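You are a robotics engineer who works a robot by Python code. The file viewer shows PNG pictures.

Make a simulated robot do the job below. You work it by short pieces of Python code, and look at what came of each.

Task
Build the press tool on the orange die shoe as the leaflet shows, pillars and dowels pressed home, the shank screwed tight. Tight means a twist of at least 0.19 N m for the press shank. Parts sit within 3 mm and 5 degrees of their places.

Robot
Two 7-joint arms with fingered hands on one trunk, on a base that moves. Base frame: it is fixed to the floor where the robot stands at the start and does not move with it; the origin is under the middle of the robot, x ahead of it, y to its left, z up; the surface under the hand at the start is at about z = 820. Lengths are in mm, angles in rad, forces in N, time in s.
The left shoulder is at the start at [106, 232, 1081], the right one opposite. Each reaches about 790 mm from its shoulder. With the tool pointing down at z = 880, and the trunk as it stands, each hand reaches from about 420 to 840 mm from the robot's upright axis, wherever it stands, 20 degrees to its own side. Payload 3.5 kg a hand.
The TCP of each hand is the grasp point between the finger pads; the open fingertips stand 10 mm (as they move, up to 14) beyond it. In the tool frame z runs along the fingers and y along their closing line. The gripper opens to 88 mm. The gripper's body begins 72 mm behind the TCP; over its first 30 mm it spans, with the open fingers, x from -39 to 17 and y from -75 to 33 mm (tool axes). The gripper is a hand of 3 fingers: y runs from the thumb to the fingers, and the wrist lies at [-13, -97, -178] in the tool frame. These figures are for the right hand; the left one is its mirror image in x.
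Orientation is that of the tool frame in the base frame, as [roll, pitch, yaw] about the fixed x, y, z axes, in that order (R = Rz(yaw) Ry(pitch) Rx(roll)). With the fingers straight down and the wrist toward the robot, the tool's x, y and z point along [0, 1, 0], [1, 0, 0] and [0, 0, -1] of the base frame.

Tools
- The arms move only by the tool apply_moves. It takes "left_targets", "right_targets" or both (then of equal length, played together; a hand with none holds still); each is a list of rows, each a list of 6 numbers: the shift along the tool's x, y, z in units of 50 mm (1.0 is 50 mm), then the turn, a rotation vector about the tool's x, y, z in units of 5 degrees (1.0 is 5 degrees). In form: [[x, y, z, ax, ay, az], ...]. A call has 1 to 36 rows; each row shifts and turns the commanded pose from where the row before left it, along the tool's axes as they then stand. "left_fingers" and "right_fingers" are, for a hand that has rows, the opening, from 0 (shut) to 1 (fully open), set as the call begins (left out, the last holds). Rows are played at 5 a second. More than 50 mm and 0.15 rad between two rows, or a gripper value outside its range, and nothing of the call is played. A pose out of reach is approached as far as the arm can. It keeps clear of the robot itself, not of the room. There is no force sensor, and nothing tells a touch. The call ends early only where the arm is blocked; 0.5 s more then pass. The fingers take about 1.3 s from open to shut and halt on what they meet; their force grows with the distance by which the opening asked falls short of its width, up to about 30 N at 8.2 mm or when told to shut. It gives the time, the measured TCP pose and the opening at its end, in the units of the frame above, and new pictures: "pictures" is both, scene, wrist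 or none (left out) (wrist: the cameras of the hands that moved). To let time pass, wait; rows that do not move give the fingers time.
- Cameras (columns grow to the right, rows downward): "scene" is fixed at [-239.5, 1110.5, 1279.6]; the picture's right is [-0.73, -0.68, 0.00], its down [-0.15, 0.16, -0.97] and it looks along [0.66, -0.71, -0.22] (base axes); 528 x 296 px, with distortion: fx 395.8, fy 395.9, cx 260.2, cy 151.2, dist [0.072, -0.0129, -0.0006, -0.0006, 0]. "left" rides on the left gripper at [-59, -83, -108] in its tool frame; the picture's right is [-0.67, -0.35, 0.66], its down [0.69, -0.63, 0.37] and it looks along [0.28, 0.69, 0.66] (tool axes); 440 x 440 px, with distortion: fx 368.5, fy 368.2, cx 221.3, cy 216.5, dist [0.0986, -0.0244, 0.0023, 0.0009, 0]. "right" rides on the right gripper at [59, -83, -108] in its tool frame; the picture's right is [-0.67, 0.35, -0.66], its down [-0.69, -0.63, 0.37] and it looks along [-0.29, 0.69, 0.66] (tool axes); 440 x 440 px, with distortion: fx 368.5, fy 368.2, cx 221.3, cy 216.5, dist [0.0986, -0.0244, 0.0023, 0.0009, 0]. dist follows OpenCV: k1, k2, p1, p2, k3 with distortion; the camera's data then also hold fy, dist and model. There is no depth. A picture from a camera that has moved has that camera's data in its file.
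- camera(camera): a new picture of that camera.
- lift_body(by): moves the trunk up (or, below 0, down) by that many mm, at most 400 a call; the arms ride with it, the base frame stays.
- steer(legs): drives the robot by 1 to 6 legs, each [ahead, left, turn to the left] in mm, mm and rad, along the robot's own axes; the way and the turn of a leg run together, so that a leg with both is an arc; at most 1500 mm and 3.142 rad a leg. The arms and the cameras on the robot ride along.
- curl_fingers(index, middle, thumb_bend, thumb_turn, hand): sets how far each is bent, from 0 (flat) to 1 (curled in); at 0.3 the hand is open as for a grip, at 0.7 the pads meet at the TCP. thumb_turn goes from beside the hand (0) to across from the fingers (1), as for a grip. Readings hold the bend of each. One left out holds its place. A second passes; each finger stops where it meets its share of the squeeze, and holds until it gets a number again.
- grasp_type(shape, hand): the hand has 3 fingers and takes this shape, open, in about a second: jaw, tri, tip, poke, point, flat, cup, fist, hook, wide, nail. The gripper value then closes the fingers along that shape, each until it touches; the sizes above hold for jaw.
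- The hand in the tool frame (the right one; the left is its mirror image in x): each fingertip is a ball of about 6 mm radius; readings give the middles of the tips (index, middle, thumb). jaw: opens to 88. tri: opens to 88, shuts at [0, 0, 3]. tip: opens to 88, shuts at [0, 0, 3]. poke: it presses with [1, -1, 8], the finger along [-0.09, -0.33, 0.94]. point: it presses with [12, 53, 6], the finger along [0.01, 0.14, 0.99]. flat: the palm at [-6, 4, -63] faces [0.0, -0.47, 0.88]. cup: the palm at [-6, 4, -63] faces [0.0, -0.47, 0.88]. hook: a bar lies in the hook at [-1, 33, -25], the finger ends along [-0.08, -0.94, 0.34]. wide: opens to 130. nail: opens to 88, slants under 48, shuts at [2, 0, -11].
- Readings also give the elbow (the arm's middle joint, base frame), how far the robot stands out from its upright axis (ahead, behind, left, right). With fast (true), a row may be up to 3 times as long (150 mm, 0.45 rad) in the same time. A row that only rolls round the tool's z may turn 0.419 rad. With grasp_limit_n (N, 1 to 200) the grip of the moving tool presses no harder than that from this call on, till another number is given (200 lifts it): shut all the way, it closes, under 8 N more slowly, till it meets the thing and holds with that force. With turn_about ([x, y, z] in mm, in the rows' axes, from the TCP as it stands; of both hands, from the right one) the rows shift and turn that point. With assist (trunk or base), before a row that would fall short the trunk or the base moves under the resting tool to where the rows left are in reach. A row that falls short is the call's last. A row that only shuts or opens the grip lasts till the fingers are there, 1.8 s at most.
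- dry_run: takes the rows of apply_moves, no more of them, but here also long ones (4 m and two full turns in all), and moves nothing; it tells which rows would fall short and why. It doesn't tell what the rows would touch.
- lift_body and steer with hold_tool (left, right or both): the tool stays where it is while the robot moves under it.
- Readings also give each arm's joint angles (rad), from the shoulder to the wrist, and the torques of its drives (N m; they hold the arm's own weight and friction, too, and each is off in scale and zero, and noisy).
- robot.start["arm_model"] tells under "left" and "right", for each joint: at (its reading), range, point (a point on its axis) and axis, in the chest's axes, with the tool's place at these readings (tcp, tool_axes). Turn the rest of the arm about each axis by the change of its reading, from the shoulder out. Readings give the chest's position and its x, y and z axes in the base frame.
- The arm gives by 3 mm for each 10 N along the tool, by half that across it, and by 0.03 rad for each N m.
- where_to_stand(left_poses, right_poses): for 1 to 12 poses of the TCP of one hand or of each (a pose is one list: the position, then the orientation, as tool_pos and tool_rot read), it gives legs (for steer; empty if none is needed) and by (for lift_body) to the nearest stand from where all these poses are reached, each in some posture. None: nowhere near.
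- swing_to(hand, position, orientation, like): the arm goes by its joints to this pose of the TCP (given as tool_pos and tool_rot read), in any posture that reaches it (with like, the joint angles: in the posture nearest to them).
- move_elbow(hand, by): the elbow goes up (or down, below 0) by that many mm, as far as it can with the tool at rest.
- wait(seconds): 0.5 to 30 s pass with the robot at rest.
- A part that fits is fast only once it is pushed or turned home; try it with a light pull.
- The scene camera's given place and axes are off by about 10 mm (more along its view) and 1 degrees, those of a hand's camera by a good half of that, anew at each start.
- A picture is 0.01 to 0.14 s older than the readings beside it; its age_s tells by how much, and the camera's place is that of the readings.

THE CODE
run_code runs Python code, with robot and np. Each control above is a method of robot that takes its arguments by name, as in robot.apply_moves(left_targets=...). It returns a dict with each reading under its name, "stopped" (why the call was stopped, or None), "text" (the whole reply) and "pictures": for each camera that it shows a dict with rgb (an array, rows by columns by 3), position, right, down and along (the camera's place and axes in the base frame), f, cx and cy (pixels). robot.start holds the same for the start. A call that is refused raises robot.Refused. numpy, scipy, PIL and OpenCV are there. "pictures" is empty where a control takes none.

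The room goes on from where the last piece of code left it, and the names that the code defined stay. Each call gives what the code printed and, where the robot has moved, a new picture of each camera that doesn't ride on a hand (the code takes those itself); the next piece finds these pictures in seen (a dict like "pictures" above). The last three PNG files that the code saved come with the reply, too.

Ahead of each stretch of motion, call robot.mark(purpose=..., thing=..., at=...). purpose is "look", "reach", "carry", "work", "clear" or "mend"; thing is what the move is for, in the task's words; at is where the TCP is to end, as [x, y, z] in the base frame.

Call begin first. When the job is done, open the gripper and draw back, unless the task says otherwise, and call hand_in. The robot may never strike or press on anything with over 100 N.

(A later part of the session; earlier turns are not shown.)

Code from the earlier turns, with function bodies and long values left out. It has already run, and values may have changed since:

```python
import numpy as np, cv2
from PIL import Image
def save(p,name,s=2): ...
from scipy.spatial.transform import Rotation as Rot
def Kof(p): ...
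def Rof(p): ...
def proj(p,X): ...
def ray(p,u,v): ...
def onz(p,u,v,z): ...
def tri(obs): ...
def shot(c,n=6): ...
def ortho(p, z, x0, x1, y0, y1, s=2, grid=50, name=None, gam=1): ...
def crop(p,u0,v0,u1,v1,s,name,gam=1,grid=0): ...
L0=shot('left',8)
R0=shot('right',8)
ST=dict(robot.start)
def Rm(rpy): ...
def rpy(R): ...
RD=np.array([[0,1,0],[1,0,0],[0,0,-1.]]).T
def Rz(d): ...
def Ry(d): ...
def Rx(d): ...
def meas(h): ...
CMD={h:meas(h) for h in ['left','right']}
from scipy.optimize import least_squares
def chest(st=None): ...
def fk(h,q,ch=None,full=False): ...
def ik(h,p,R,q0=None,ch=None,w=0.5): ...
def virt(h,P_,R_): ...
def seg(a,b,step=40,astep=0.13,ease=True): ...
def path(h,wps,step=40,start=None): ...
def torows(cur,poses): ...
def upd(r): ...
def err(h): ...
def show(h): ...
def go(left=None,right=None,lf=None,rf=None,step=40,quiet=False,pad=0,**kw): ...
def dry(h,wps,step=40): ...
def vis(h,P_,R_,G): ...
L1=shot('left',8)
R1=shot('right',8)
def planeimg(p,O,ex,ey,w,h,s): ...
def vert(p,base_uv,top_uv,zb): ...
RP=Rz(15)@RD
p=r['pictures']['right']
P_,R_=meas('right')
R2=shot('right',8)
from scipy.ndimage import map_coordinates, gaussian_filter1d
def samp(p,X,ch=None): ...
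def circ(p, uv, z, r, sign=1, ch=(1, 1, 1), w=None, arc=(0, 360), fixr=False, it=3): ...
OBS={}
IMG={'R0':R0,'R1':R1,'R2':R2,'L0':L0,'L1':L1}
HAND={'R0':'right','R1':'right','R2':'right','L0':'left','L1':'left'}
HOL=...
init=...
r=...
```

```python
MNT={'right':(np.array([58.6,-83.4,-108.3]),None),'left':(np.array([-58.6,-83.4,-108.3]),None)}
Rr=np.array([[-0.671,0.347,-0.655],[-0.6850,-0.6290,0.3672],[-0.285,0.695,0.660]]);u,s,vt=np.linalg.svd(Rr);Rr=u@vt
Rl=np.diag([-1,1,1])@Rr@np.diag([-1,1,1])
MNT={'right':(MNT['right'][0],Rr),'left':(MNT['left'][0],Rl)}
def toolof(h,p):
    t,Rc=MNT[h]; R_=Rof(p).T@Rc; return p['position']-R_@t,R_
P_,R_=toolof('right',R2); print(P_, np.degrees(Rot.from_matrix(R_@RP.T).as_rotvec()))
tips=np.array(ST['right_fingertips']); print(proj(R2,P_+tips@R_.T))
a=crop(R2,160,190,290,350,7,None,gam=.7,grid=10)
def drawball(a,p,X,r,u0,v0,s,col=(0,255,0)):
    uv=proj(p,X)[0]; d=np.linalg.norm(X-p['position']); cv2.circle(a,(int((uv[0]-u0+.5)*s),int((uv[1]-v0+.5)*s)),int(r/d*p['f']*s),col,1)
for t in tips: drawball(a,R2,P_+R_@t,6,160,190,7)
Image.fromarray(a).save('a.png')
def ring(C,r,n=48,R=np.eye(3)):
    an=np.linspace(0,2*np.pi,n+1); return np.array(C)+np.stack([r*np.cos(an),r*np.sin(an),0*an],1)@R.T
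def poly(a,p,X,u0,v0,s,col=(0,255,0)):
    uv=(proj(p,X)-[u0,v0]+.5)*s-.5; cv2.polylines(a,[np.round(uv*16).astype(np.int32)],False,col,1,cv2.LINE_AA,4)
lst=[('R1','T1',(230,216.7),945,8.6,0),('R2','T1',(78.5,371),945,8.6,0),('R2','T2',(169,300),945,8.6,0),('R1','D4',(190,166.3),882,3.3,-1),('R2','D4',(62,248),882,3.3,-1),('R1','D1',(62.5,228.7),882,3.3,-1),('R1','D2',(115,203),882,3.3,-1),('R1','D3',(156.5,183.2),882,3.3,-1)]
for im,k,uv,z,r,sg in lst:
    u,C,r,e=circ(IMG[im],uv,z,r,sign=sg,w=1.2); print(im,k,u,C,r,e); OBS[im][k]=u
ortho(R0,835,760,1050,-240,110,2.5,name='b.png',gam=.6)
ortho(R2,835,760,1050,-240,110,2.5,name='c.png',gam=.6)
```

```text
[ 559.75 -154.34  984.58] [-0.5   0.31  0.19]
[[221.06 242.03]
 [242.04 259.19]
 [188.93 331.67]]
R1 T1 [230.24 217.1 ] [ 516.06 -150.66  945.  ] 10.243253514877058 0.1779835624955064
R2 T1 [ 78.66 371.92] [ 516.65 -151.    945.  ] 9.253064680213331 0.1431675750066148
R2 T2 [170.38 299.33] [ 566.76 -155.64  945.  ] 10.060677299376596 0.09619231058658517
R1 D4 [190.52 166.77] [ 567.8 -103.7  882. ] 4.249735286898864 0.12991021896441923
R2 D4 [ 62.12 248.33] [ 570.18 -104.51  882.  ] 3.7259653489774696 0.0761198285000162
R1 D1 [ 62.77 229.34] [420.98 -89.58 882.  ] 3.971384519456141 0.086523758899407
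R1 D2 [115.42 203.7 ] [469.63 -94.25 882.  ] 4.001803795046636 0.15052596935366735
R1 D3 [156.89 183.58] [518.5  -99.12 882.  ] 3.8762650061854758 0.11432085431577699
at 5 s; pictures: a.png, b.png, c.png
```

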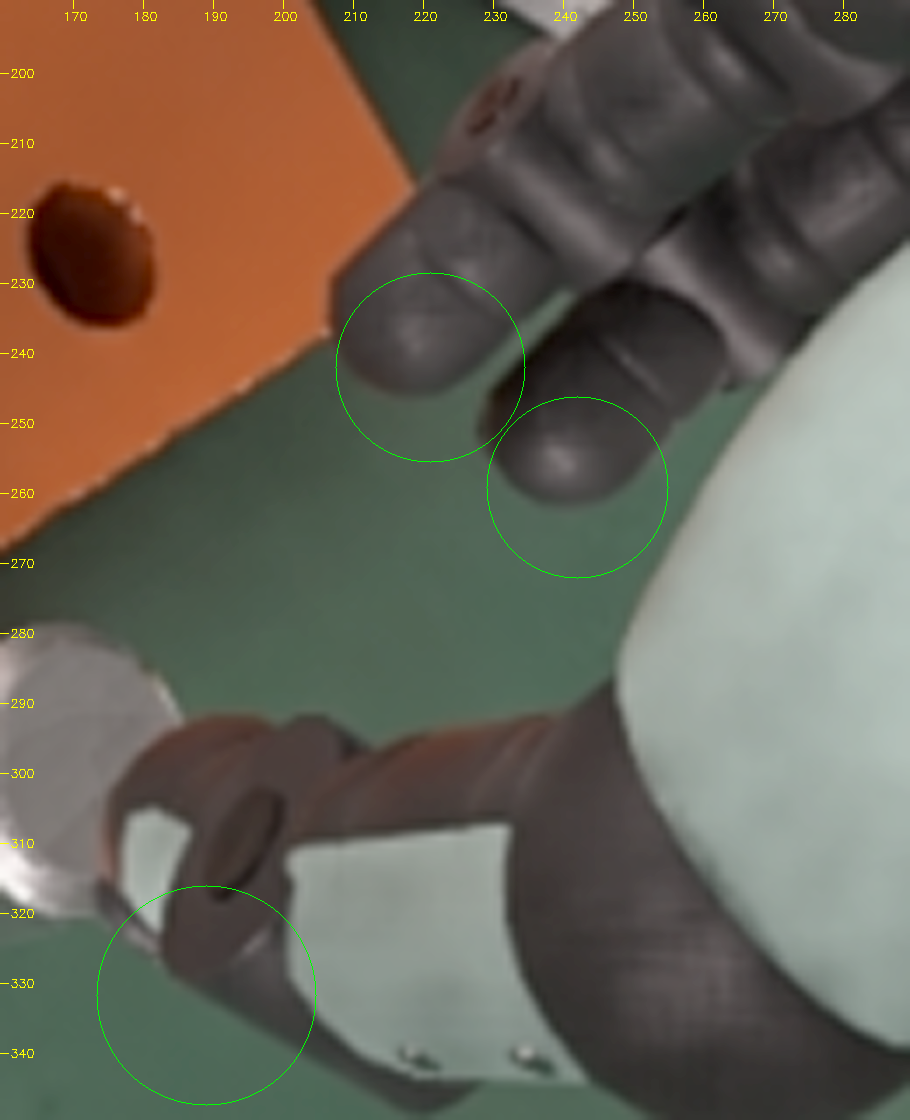

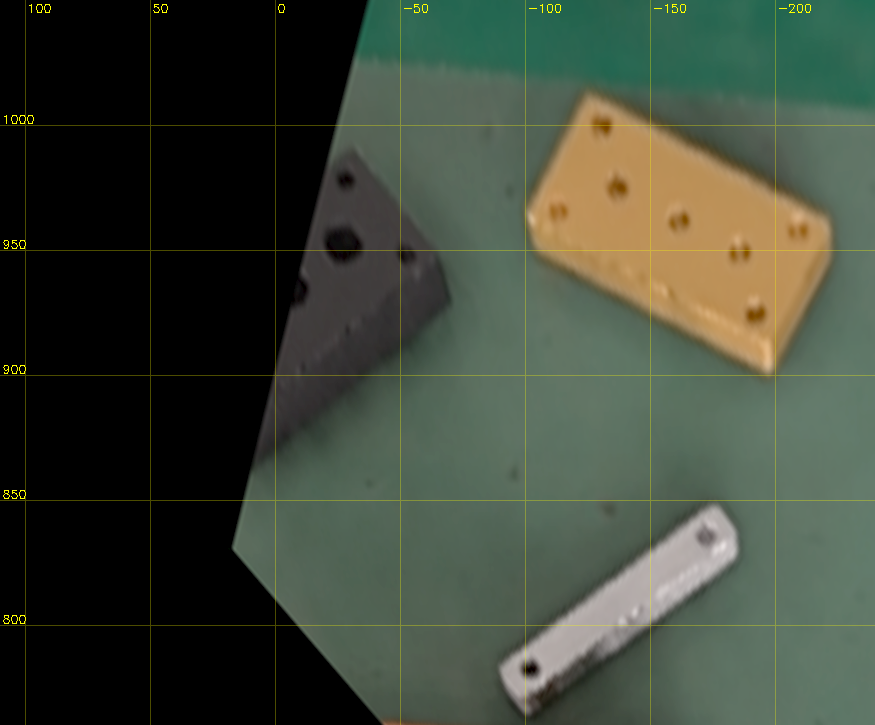

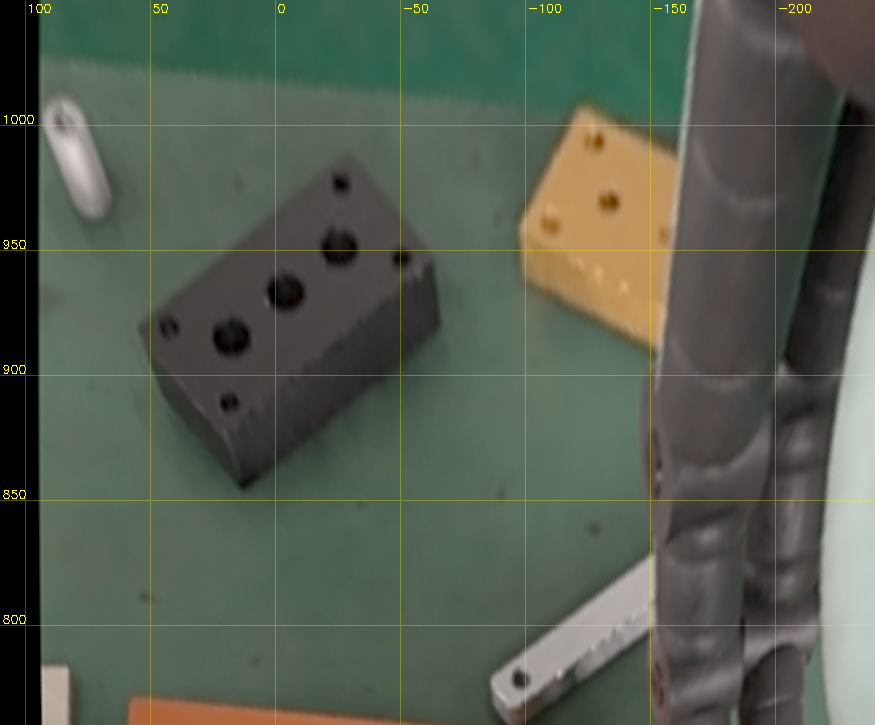

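```python
def add(im,k,X,r,sign=1,ch=(1,1,1),w=None,uv=None,fixr=False,**kw):
    p=IMG[im]; uv=proj(p,X)[0] if uv is None else uv
    u,C,r,e=circ(p,uv,X[2],r,sign=sign,ch=ch,w=w,fixr=fixr,**kw); OBS.setdefault(im,{})[k]=u; print(im,k,u,C,round(r,2),round(e,2))
for im,d in {'R0':dict(B1=(978,-28),B2=(948.5,-52.5),Bc=(952,-27),G1=(783,-101.5),Y1=(1000,-130.5),Y2=(975,-136.5)),
   'R2':dict(B1=(976.7,-26),B2=(946.7,-50.3),Bc=(951,-25.5),B3=(919,42.6),B4=(889,18.4),Ba=(915,17.6),G1=(778.5,-98),Y1=(993.5,-127.5),Y2=(969,-133.5))}.items():
    for k,xy in d.items(): add(im,k,[*xy,835],7 if k in('Ba','Bc') else 3.7)
for k,uv in dict(B1=(285.5,45),B2=(284.3,61.5),Bc=(279,47.3),B3=(252.7,10.6),B4=(250.7,28),Ba=(258,26.5),G1=(250,116.5),Y1=(312,94.5)).items(): add('R1',k,[0,0,835],7 if k in('Ba','Bc') else 3.7,uv=uv)
for k,uv in dict(B1=(318,79),B2=(341.5,73),Bc=(327,86),B3=(304,130.5),B4=(327,127),Ba=(317.5,118.5),Y1=(360.5,19.5),Y2=(374,20)).items(): add('L0',k,[0,0,835],7 if k in('Ba','Bc') else 3.7,uv=uv)
def corr(p,c,dp=None):
    q=dict(p); R=Rof(p); pos=p['position']+R.T@c[:3]; R2_=Rot.from_rotvec(c[3:]).as_matrix()@R
    if dp is not None:
        pos=pos+dp[:3]; R2_=R2_@Rot.from_rotvec(dp[3:]).as_matrix().T
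    q['position']=pos; q['right'],q['down'],q['along']=R2_; return q
SHM={'PL':(0,85),'PR':(0,-85),'DLF':(19,45),'DLN':(-19,45),'DRF':(19,-45),'DRN':(-19,-45),'SL':(0,28),'SM':(0,0),'SR':(0,-28)}
TIPOBS=[('R2',np.array([4.8,22.2,2.9]),(218.5,234.0),2.5),('R2',np.array([-8.8,24.3,3.4]),(239.5,250.0),2.5)]
CAL={'left':np.zeros(6),'right':np.zeros(6)}
PLANES=[['PL','PR','DLF','DLN','DRF','DRN','SL','SM','SR'],['B1','B2','B3','B4','Ba','Bc'],['Y1','Y2'],['T1','T2'],['D1','D2','D3','D4']]
EXTRA=[]
def BA(sp=0.25,sr=0.001,spx=0.25,verbose=True):
    ims=[i for i in OBS]; pts=sorted({k for i in ims for k in OBS[i]})
    X0=[]
    for k in pts:
        ob=[(IMG[i],*OBS[i][k]) for i in ims if k in OBS[i]]
        z={'T':945,'D':882}.get(k[0],838) if k not in SHM else 840
        X0.append(PTS.get(k,onz(*ob[0],z)))
    n=len(pts); x0=np.r_[CAL['left'],CAL['right'],np.ravel(X0),np.zeros(6*len(ims))]
    def f(x,det=False):
        c={'left':x[:6],'right':x[6:12]}; X=dict(zip(pts,x[12:12+3*n].reshape(n,3))); D=x[12+3*n:].reshape(-1,6); res=[];dd={}
        for j,i in enumerate(ims):
            q=corr(IMG[i],c[HAND[i]],D[j]); ks=list(OBS[i]); e=proj(q,[X[k] for k in ks])-np.array([OBS[i][k] for k in ks]); res.append(e.ravel()/spx); dd[i]=e
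            res.append(np.r_[D[j,:3]/sp,D[j,3:]/sr])
        for i,t,uv,s in TIPOBS:
            P_,R_=toolof(HAND[i],IMG[i]); res.append((proj(corr(IMG[i],c[HAND[i]]),P_+R_@t)[0]-uv)/s)
        for pl in PLANES:
            z=np.array([X[k][2] for k in pl if k in X]); res.append((z-z.mean())/0.1)
        for e in EXTRA: res.append(np.atleast_1d(e(X)))
        for h in c: res.append(np.r_[c[h][:3]/4,c[h][3:]/0.008])
        if det: return c,X,D,dd
        return np.concatenate(res)
    s=least_squares(f,x0,loss='soft_l1',f_scale=2,x_scale='jac')
    c,X,D,dd=f(s.x,True); cov=np.linalg.pinv(s.jac.T@s.jac); sd=np.sqrt(np.diag(cov))
    CAL.update(c); PTS.update(X); DP.update(zip(ims,D))
    if verbose:
        print('cost',s.cost)
        for j,h in enumerate(['left','right']): print(h,c[h][:3],np.degrees(c[h][3:]),'sd',sd[6*j:6*j+3],np.degrees(sd[6*j+3:6*j+6]))
        for j,i in enumerate(ims): print(i,'rms',np.sqrt((dd[i]**2).mean()).round(2),'max',abs(dd[i]).max().round(2),list(OBS[i])[abs(dd[i]).max(1).argmax()],D[j,:3],np.degrees(D[j,3:]))
    return dict(zip(pts,sd[12:12+3*n].reshape(n,3)))
PTS={};DP={}
sd=BA()
for k in PTS: print(k,PTS[k],sd[k])
print(np.linalg.norm(PTS['PL']-PTS['PR']),np.linalg.norm(PTS['T1']-PTS['T2']),np.linalg.norm(PTS['D1']-PTS['D4']))
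```

```text
R0 B1 [92.35  4.5 ] [978.02 -28.19 835.  ] 3.54 0.15
R0 B2 [93.63 22.28] [948.36 -52.48 835.  ] 3.66 0.27
R0 Bc [82.25  7.57] [952.22 -26.88 835.  ] 7.43 0.18
R0 G1 [50.92 86.5 ] [ 782.45 -101.88  835.  ] 3.76 0.15
R0 Y1 [145.14  52.52] [1000.13 -130.51  835.  ] 4.1 0.23
R0 Y2 [140.65  60.36] [ 974.4  -136.81  835.  ] 4.06 0.17
R2 B1 [251.01  76.25] [976.49 -26.63 835.  ] 3.68 0.15
R2 B2 [250.49  94.46] [946.85 -50.42 835.  ] 3.95 0.11
R2 Bc [242.23  78.4 ] [950.88 -25.52 835.  ] 7.7 0.23
R2 B3 [202.53  36.43] [918.64  42.4  835.  ] 4.09 0.27
R2 B4 [200.18  55.41] [888.98  18.4  835.  ] 3.95 0.18
R2 Ba [211.66  53.84] [915.13  17.43 835.  ] 7.83 0.19
R2 G1 [203.36 161.93] [778.19 -98.2  835.  ] 3.75 0.17
R2 Y1 [291.91 132.57] [ 993.37 -127.44  835.  ] 3.95 0.2
R2 Y2 [287.93 140.43] [ 969.33 -133.51  835.  ] 3.97 0.23
R1 B1 [285.47  45.51] [977.52 -26.42 835.  ] 3.8 0.1
R1 B2 [284.33  62.11] [947.25 -50.7  835.  ] 3.74 0.16
R1 Bc [279.12  47.78] [951.78 -25.5  835.  ] 8.05 0.16
R1 B3 [252.61  11.02] [920.17  42.82 835.  ] 4.15 0.22
R1 B4 [250.67  28.35] [890.33  18.8  835.  ] 3.97 0.2
R1 Ba [258.34  26.63] [915.76  17.65 835.  ] 7.95 0.16
R1 G1 [250.05 116.67] [775.98 -97.19 835.  ] 3.97 0.11
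R1 Y1 [312.11  94.47] [ 994.15 -126.05  835.  ] 4.78 0.26
L0 B1 [318.09  79.06] [976.79 -28.96 835.  ] 4.01 0.17
L0 B2 [341.33  73.03] [946.49 -53.96 835.  ] 3.57 0.19
L0 Bc [326.67  85.92] [950.38 -28.04 835.  ] 7.86 0.18
L0 B3 [303.82 130.27] [917.25  41.4  835.  ] 3.8 0.14
L0 B4 [326.43 127.06] [887.46  16.96 835.  ] 3.67 0.17
L0 Ba [317.61 118.44] [913.77  15.69 835.  ] 7.71 0.17
L0 Y1 [360.29  19.24] [1000.97 -130.14  835.  ] 4.21 0.13
L0 Y2 [373.94  20.06] [ 975.78 -136.24  835.  ] 3.98 0.14
cost 11.074154521705843
left [ 2.85 -3.75  6.16] [ 0.01  0.13 -0.45] sd [2.51 2.26 2.91] [0.23 0.26 0.22]
right [ 0.9   3.04 -5.3 ] [0.13 0.01 0.02] sd [0.86 1.06 3.21] [0.19 0.12 0.14]
R1 rms 0.1 max 0.28 Y1 [-0.02 -0.09  0.03] [-0.02  0.05 -0.01]
R2 rms 0.08 max 0.27 B2 [ 0.01  0.07 -0.04] [-0.   -0.03 -0.01]
R0 rms 0.08 max 0.15 Y1 [-0.01  0.02  0.03] [ 0.02 -0.02  0.01]
L0 rms 0.07 max 0.17 Y1 [ 0.02 -0.01 -0.01] [ 0.01  0.   -0.  ]
B1 [973.47 -29.69 836.45] [3.84 1.49 2.86]
B2 [943.53 -53.92 836.45] [3.69 1.41 2.86]
B3 [915.81  39.75 836.45] [3.63 1.47 2.86]
B4 [886.17  15.79 836.44] [3.48 1.37 2.86]
Ba [912.01  14.58 836.45] [3.59 1.42 2.86]
Bc [947.6  -28.57 836.46] [3.72 1.44 2.86]
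D1 [418.28 -92.37 879.69] [2.35 1.09 2.64]
D2 [467.89 -97.21 879.69] [2.43 1.05 2.64]
D3 [ 517.67 -102.24  879.69] [2.53 1.02 2.64]
D4 [ 567.85 -107.    879.69] [2.56 0.97 2.63]
DLF [711.79 -10.19 843.57] [2.87 1.07 2.61]
DLN [673.86  -6.52 843.58] [2.74 1.03 2.61]
DRF [702.75 -99.8  843.58] [2.83 1.03 2.62]
DRN [664.68 -96.13 843.57] [2.73 1.   2.62]
G1 [ 785.19 -100.75  827.91] [3.3  1.14 2.88]
PL [696.8   31.4  843.57] [2.82 1.1  2.61]
PR [ 679.73 -137.51  843.57] [2.78 1.03 2.62]
SL [691.14 -25.38 843.58] [2.8  1.03 2.61]
SM [688.18 -53.21 843.58] [2.79 1.02 2.62]
SR [685.37 -80.81 843.57] [2.78 1.01 2.62]
T1 [ 512.02 -153.83  947.13] [2.47 1.02 2.55]
T2 [ 562.38 -158.6   947.13] [2.57 1.01 2.55]
Y1 [1002.85 -131.08  830.76] [4.05 1.52 2.97]
Y2 [ 977.65 -137.3   830.75] [3.94 1.47 2.97]
169.76783598827393 50.57975144370477 150.28737318240977
at 5 s; pictures: none, as the robot has not moved
```

```python
def C_(p,h='right'): return corr(p,CAL[h])
out=[]
for im,tips,box in [('R1',[[5.5, 49.0, 1.8], [-9.7, 50.2, 3.0], [0.4, -50.4, 0.2]],(215,170,285,240)),('R2',ST['right_fingertips'],(195,205,265,275)),('R1',[[0.4, -50.4, 0.2]],(120,355,190,425)),('R2',ST['right_fingertips'],(160,280,230,350))]:
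    p=IMG[im]; P_,R_=toolof('right',p); a=crop(p,*box,9,None,gam=.6,grid=10)
    for t in tips: drawball(a,C_(p),P_+R_@np.array(t),6,box[0],box[1],9)
    out.append(a)
Image.fromarray(np.vstack([np.hstack(out[:2]),np.hstack(out[2:])])).save('a.png')
```

```text
at 5 s; pictures: a.png
```

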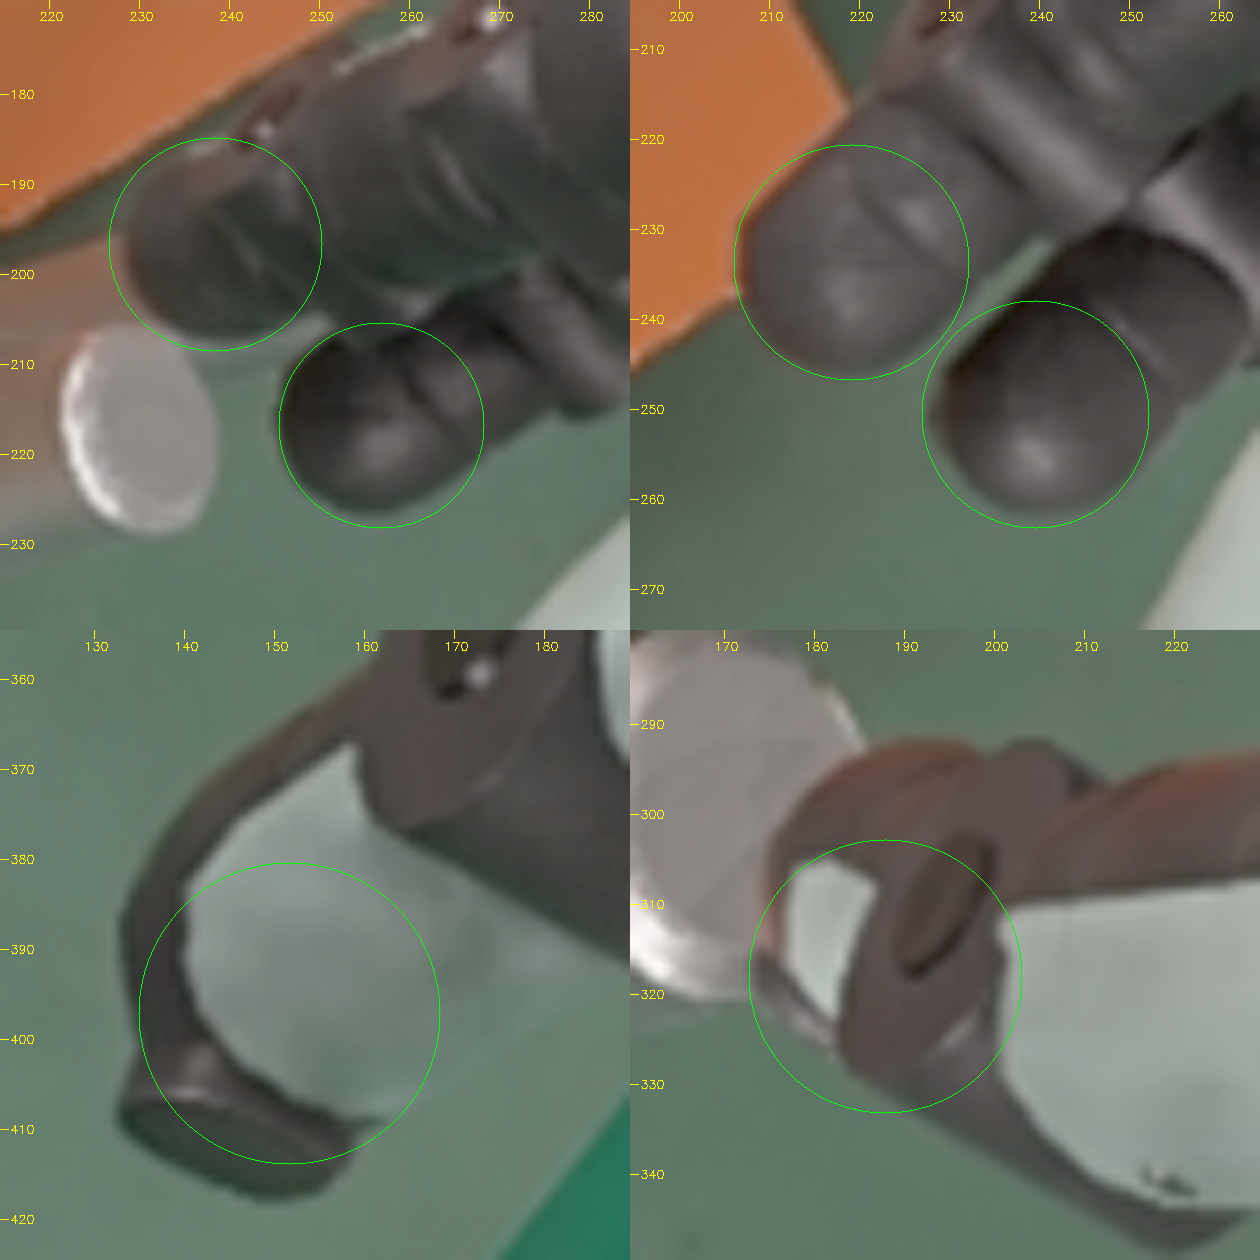

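```python
def cam(h='right',n=6):
    p=shot(h,n); return p
def now(h='right'):
    return toolof(h,robot.camera(camera=h)['pictures'][h])
def snap(name,h='right',n=6):
    p=shot(h,n); IMG[name]=p; HAND[name]=h; TIPS[name]=np.array(ST[h+'_fingertips']); P_,R_=toolof(h,p)
    print(name,'tool',P_,'err',P_-CMD[h][0],np.degrees(Rot.from_matrix(R_@CMD[h][1].T).as_rotvec()),'tips',TIPS[name].tolist()); return C_(p,h)
TIPS={}
g=PTS['T2']-RP@np.array([-2,0,0]); g[2]=936
go(right=[(g,RP)],step=22)
q=snap('R3'); crop(q,0,150,330,440,4,'a.png',gam=.8,grid=20)
print(ST['right_joint torques'])
```

```text
right t 6.4 pos [ 560.7 -157.4  935.9] err [-1.16 -0.73 -0.1 ] deg [-0.4   0.16  0.14] w 37.5 q [ 1.5   1.18 -1.    2.   -2.45  1.53 -2.66]
["right joints allow a turn about the tool's z of: [6.109, -0.349]"]
R3 tool [ 560.29 -156.04  936.54] err [-1.57  0.63  0.54] [-0.53  0.24  0.17] tips [[4.4, 23.9, 2.9], [-8.8, 24.3, 3.4], [0.4, -25.1, 1.8]]
[14.81, 4.4, 5.99, 0.09, -0.13, -0.19, 0.05]
at 6 s; pictures: scene, a.png
```

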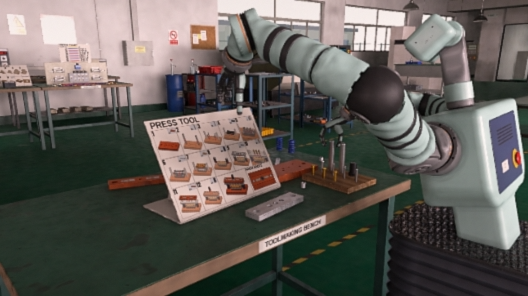

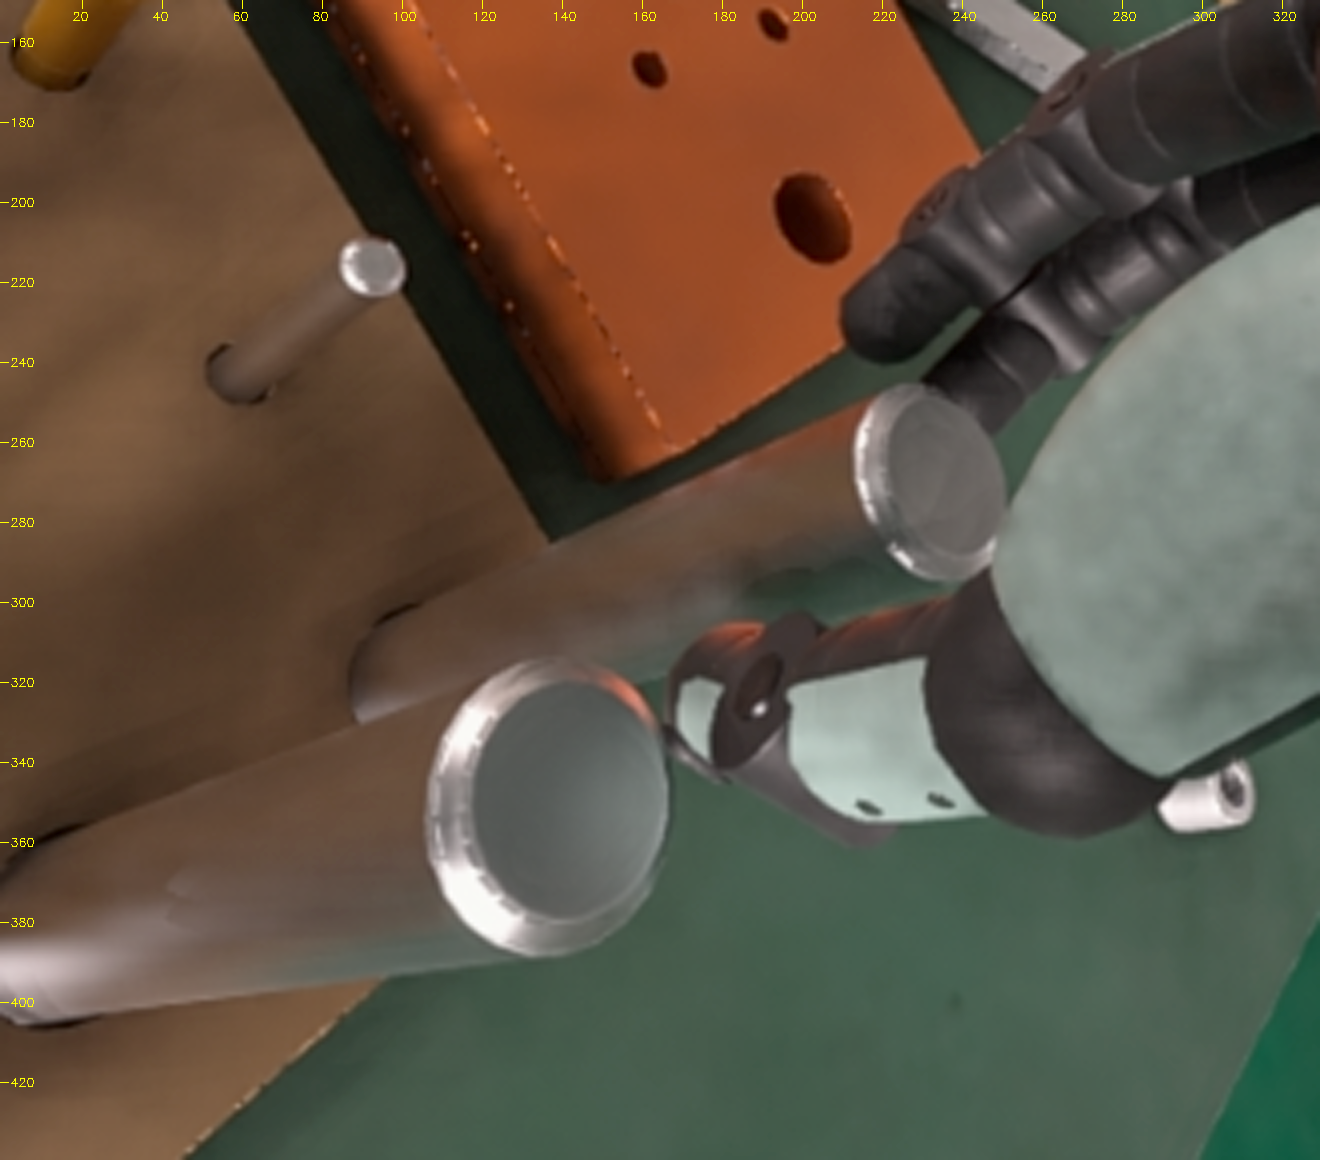

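```python
def addc(im,k,X,r,sign=1,ch=(1,1,1),w=None,uv=None,quiet=False,**kw):
    p=C_(IMG[im],HAND[im]); uv=proj(p,X)[0] if uv is None else uv
    u,C,r,e=circ(p,uv,X[2],r,sign=sign,ch=ch,w=w,**kw)
    if k is not None: OBS.setdefault(im,{})[k]=u
    if not quiet: print(im,k,u,C,'d',C-X,round(r,2),round(e,2))
    return C,r
for k in SHM:
    uv=proj(C_(IMG['R3']),PTS[k])[0]
    if (uv>15).all(): addc('R3',k,PTS[k],HOL[k][2],ch=(1,0,0))
addc('R3','D4',PTS['D4'],3.8,sign=-1,w=1)
addc('R3',None,PTS['T1']-[0,0,1],9.6,sign=0,w=.7);addc('R3',None,PTS['T2']-[0,0,1],9.6,sign=0,w=.7)
addc('R3',None,PTS['T1'],8,sign=0,w=.7);addc('R3',None,PTS['T2'],8,sign=0,w=.7)
TIPOBS+= [('R1',np.array([5.5,49,1.8]),(239,196.3),2.5),('R1',np.array([-9.7,50.2,3.0]),(256,215.7),2.5)]
sd=BA()
go(right=[(CMD['right'][0]+[1.5,-0.5,0],Rx(0.5)@Ry(-0.25)@RP)],rf=0,pad=2)
q=snap('R4'); crop(q,0,150,330,440,4,'a.png',gam=.8,grid=20)
```

```text
R3 PR [203.   204.17] [ 678.45 -136.46  843.57] d [-1.28  1.04  0.  ] 9.98 0.16
R3 DLF [138.1   60.18] [710.03  -9.18 843.57] d [-1.76  1.01  0.  ] 3.89 0.11
R3 DLN [100.75  61.56] [672.32  -5.6  843.58] d [-1.53  0.92  0.  ] 4.06 0.07
R3 DRF [192.84 155.88] [701.17 -98.53 843.58] d [-1.58  1.27  0.  ] 3.8 0.1
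R3 DRN [161.97 166.95] [663.4  -94.8  843.57] d [-1.28  1.33  0.  ] 3.92 0.07
R3 SL [131.44  80.23] [689.39 -24.15 843.58] d [-1.75  1.23  0.  ] 4.67 0.11
R3 SM [149.92 111.84] [686.87 -52.09 843.58] d [-1.31  1.12  0.  ] 4.89 0.11
R3 SR [167.43 142.62] [683.91 -79.73 843.57] d [-1.46  1.08  0.  ] 4.7 0.06
R3 D4 [ 92.82 216.26] [ 566.91 -105.82  879.69] d [-0.95  1.18  0.  ] 4.05 0.09
R3 None [138.55 351.5 ] [ 511.55 -152.96  946.13] d [-0.47  0.87  0.  ] 9.59 0.17
R3 None [232.95 269.6 ] [ 562.26 -157.62  946.13] d [-0.12  0.98  0.  ] 10.1 0.1
R3 None [143.07 348.67] [ 512.62 -153.06  947.13] d [0.59 0.78 0.  ] 8.09 0.09
R3 None [236.49 268.1 ] [ 563.38 -157.95  947.13] d [1.   0.65 0.  ] 8.04 0.11
cost 17.74479569902509
left [ 3.09 -3.7   5.49] [ 0.15  0.18 -0.46] sd [2.45 2.21 2.8 ] [0.22 0.25 0.22]
right [ 1.24  3.36 -5.55] [0.08 0.12 0.04] sd [0.7  0.83 3.05] [0.17 0.11 0.13]
R1 rms 0.11 max 0.31 T1 [-0.06 -0.07  0.04] [-0.01  0.06  0.02]
R2 rms 0.08 max 0.24 B2 [-0.13  0.42 -0.12] [0.03 0.   0.01]
R0 rms 0.09 max 0.17 Y1 [-0.01  0.04  0.01] [0.02 0.01 0.02]
L0 rms 0.06 max 0.17 Y1 [ 0.02 -0.01 -0.01] [ 0.01  0.   -0.  ]
R3 rms 0.09 max 0.2 SL [ 0.2  -0.34  0.09] [-0.03 -0.07 -0.06]
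right t 7.5 pos [ 563.2 -156.6  937. ] err [-0.16  0.57  1.  ] deg [-0.33 -0.16  0.25] w 18.9 q [ 1.49  1.18 -0.99  2.   -2.45  1.52 -2.65]
["right joints allow a turn about the tool's z of: [6.109, -0.349]"]
R4 tool [ 562.17 -156.9   935.53] err [-1.19  0.27 -0.47] [-0.45 -0.03  0.19] tips [[5.3, 15.2, 3.0], [-8.9, 14.0, 2.9], [-0.5, -15.7, 3.2]]
at 7 s; pictures: scene, a.png
```

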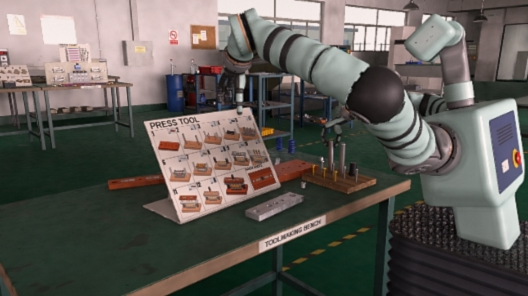

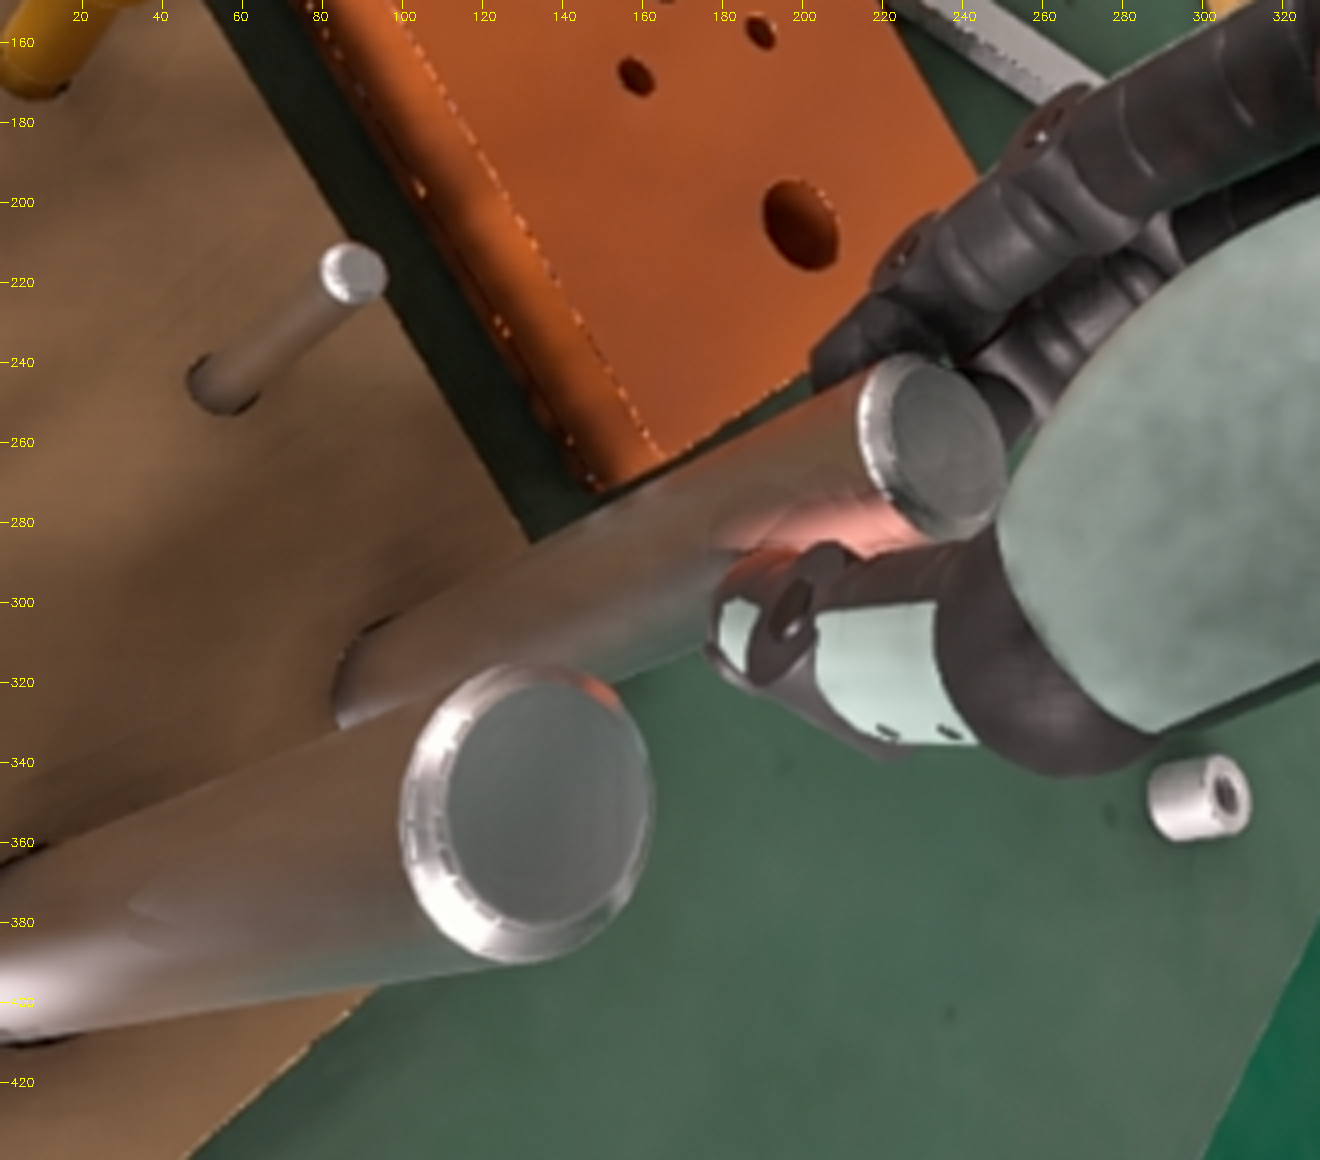

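```python
sd=BA(sp=0.7,sr=0.002,spx=0.15)
FEAT={k:dict(r=HOL[k][2],sign=1,ch=(1,0,0)) for k in SHM}
for k in ['PL','PR']: FEAT[k]['r']=9.9
for k in ['DLF','DLN','DRF','DRN']: FEAT[k]['r']=3.9
for k in ['D1','D2','D3','D4']: FEAT[k]=dict(r=3.9,sign=-1,ch=(1,1,1),w=1.2)
LOC={}
def loc(name,keys=None,skip=(),verbose=True,keep=True):
    h=HAND[name]; raw=IMG[name]; dp=np.zeros(6); ob={}
    for it in range(2):
        p=corr(raw,CAL[h],dp); ob={}
        for k in (keys or FEAT):
            if k in skip: continue
            F=FEAT[k]; uv=proj(p,PTS[k])[0]; rr=proj(p,ring(PTS[k],F['r']+1,12))
            if (rr<1).any() or (rr>438).any(): continue
            u,C,r,e=circ(p,uv,PTS[k][2],F['r'],sign=F['sign'],ch=F['ch'],w=F.get('w',2.5) if it else 2.8,arc=F.get('arc',(0,360)))
            if e<0.22 and abs(r-F['r'])<0.35 and np.linalg.norm(C-PTS[k])<(3.5 if it==0 else 1.0): ob[k]=u
        if not ob: break
        f=lambda d:np.r_[(proj(corr(raw,CAL[h],d),[PTS[k] for k in ob])-np.array(list(ob.values()))).ravel()/0.15,d[:3]/0.7,d[3:]/0.002]
        s=least_squares(f,dp,loss='soft_l1',f_scale=2,x_scale=[1,1,1,.003,.003,.003]); dp=s.x
    p=corr(raw,CAL[h],dp); P_,R_=toolof(h,corr(raw,np.zeros(6),None)); 
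    dR=Rot.from_rotvec(dp[3:]).as_matrix(); c0=corr(raw,CAL[h])['position']
    p['P']=c0+dp[:3]+dR@(P_-c0); p['R']=dR@R_; LOC[name]=p; DP[name]=dp
    if keep and ob: OBS.setdefault(name,{}).update(ob)
    if verbose: print(name,'loc',list(ob),'rms',(np.sqrt(np.mean((s.fun[:-6]*.15)**2)).round(2) if ob else None),'dp',dp[:3],np.degrees(dp[3:]),'P',p['P'],'P-cmd',p['P']-CMD[h][0],np.degrees(Rot.from_matrix(p['R']@CMD[h][1].T).as_rotvec()))
    return p
q=loc('R4'); q3=loc('R3')
for k in PTS: print(k,PTS[k])
for qq,uv in [(q3,(236.5,268.1)),(q,(236.5,260.5))]:
    u,C,r,e=circ(qq,uv,PTS['T2'][2],8.05,sign=0,w=.7); print(u,C,r,e,'tool',qq['R'].T@(C-qq['P']))
```

```text
cost 24.41791539714331
left [ 4.48 -3.16  4.48] [ 0.13  0.37 -0.38] sd [2.35 2.17 2.87] [0.23 0.26 0.24]
right [ 1.16  3.64 -5.99] [-0.03  0.08  0.06] sd [0.74 0.91 3.24] [0.21 0.14 0.18]
R1 rms 0.09 max 0.28 Y1 [-0.   -0.21  0.35] [-0.06  0.1   0.03]
R2 rms 0.08 max 0.26 B2 [-0.25  0.74 -0.23] [-0.   -0.03  0.01]
R0 rms 0.08 max 0.15 Y1 [-0.19  0.07  0.08] [0.05 0.03 0.01]
L0 rms 0.05 max 0.14 Y1 [ 0.1  -0.11 -0.13] [ 0.03 -0.   -0.  ]
R3 rms 0.07 max 0.15 SL [ 0.35 -0.42 -0.07] [ 0.04 -0.1  -0.05]
R4 loc ['PL', 'PR', 'DLF', 'DLN', 'DRF', 'DRN', 'SL', 'SM', 'SR', 'D4'] rms 0.1 dp [ 0.19 -0.42  0.95] [-0.05 -0.12 -0.03] P [ 562.58 -157.46  936.73] P-cmd [-0.78 -0.3   0.73] [-0.5  -0.15  0.16]
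R3 loc ['PR', 'DLF', 'DLN', 'DRF', 'DRN', 'SL', 'SM', 'SR', 'D4'] rms 0.07 dp [ 0.35 -0.42 -0.07] [ 0.03 -0.1  -0.04] P [ 560.8  -156.47  936.62] P-cmd [-2.56  0.7   0.62] [-1.    0.39  0.13]
B1 [972.   -27.78 837.19]
B2 [942.05 -52.1  837.21]
B3 [914.23  41.41 837.2 ]
B4 [884.62  17.36 837.19]
Ba [910.45  16.24 837.2 ]
Bc [946.08 -26.74 837.22]
D1 [417.25 -92.29 881.  ]
D2 [466.75 -96.94 881.  ]
D3 [ 516.41 -101.8   881.  ]
D4 [ 566.49 -106.36  881.  ]
DLF [710.08  -9.25 844.63]
DLN [672.22  -5.76 844.64]
DRF [701.17 -98.71 844.64]
DRN [663.25 -95.11 844.64]
G1 [783.66 -99.39 828.86]
PL [695.03  32.21 844.64]
PR [ 678.3  -136.49  844.65]
SL [689.41 -24.41 844.65]
SM [686.67 -52.29 844.66]
SR [683.83 -79.87 844.64]
T1 [ 510.93 -153.2   948.32]
T2 [ 560.97 -157.76  948.32]
Y1 [1001.89 -129.02  831.21]
Y2 [ 976.71 -135.29  831.2 ]
[236.51 268.08] [ 562.68 -158.31  948.32] 7.984441410520225 0.09913176768649112 tool [ -2.36   1.28 -11.69]
[236.79 259.73] [ 567.31 -157.2   948.32] 7.9145744204245485 0.10194089063930134 tool [ -1.     4.72 -11.56]
at 7 s; pictures: none, as the robot has not moved
```

```python
def basis(a):
    a=a/np.linalg.norm(a); e1=np.cross([0,1,0],a); e1/=np.linalg.norm(e1); return np.stack([e1,np.cross(a,e1),a],1)
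def sil(p,A,B,r):
    a=(B-A)/np.linalg.norm(B-A); v=p['position']-A; v=v-a*(v@a); d=np.linalg.norm(v); v/=d; w=np.cross(a,v); c=r/d; s=np.sqrt(1-c*c)
    return [r*(c*v+s*w),r*(c*v-s*w)]
def drawcyl(a,p,A,B,r,u0,v0,s,col=(0,255,0)):
    A=np.array(A,float);B=np.array(B,float);Rb=basis(B-A)
    poly(a,p,ring(A,r,R=Rb),u0,v0,s,col);poly(a,p,ring(B,r,R=Rb),u0,v0,s,col)
    for o in sil(p,A,B,r): poly(a,p,np.linspace(A+o,B+o,12),u0,v0,s,col)
out=[]
for qq,T in [(q3,[562.4,-158.3,946.3]),(q,[567.0,-157.2,946.3])]:
    a=crop(qq,70,230,270,345,6,None,gam=.7,grid=20)
    drawcyl(a,qq,[562.4,-158.3,839],T,10,70,230,6)
    for t in TIPS['R4' if qq is q else 'R3']: drawball(a,qq,qq['P']+qq['R']@t,6,70,230,6,(255,255,0))
    out.append(a)
Image.fromarray(np.vstack(out)).save('a.png')
```

```text
at 7 s; pictures: a.png
```

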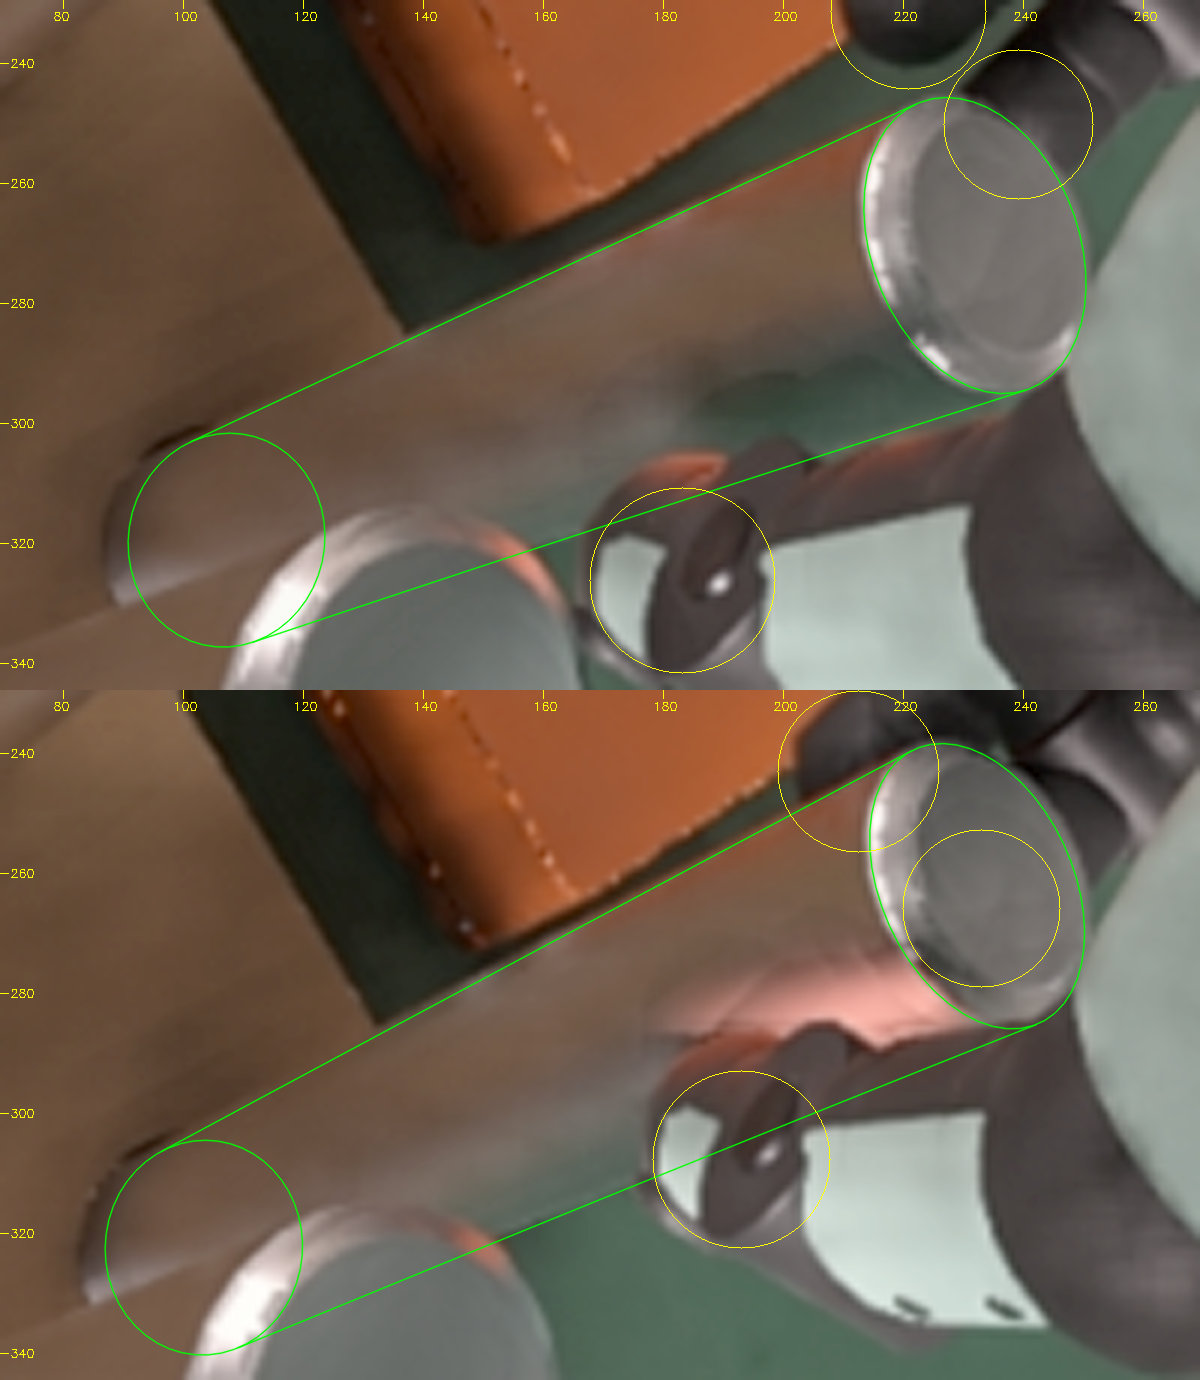

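```python
robot.mark(purpose='carry',thing='first pillar',at=[693,34,925])
c=CMD['right'][0]+[-4.5,-1.0,0]
go(right=[(c,None,3),(c+[0,0,4],None),(c+[0,0,20],None,8),(c+[0,0,40],None,20)])
snap('R5'); q=loc('R5'); crop(q,0,150,330,440,4,'a.png',gam=.8,grid=20)
```

```text
right t 9.2 pos [ 556.5 -156.4  977. ] err [-2.36  1.77  1.  ] deg [-0.33 -0.16  0.25] w 10.7 q [ 1.58  1.21 -0.97  1.99 -2.38  1.59 -2.7 ]
["right joints allow a turn about the tool's z of: [6.109, -0.349]"]
R5 tool [ 556.81 -155.26  976.18] err [-2.05  2.9   0.18] [-0.5  -0.1   0.21] tips [[3.5, 14.8, 3.8], [-10.8, 9.5, 1.4], [-0.4, -12.0, 2.1]]
R5 loc ['PL', 'PR', 'DLF', 'DLN', 'DRF', 'DRN', 'SL', 'SM', 'SR', 'D4'] rms 0.09 dp [-0.69 -1.55  1.38] [-0.03 -0.07 -0.05] P [ 556.23 -156.97  977.72] P-cmd [-2.62  1.2   1.72] [-0.53 -0.17  0.15]
at 9 s; pictures: scene, a.png
```

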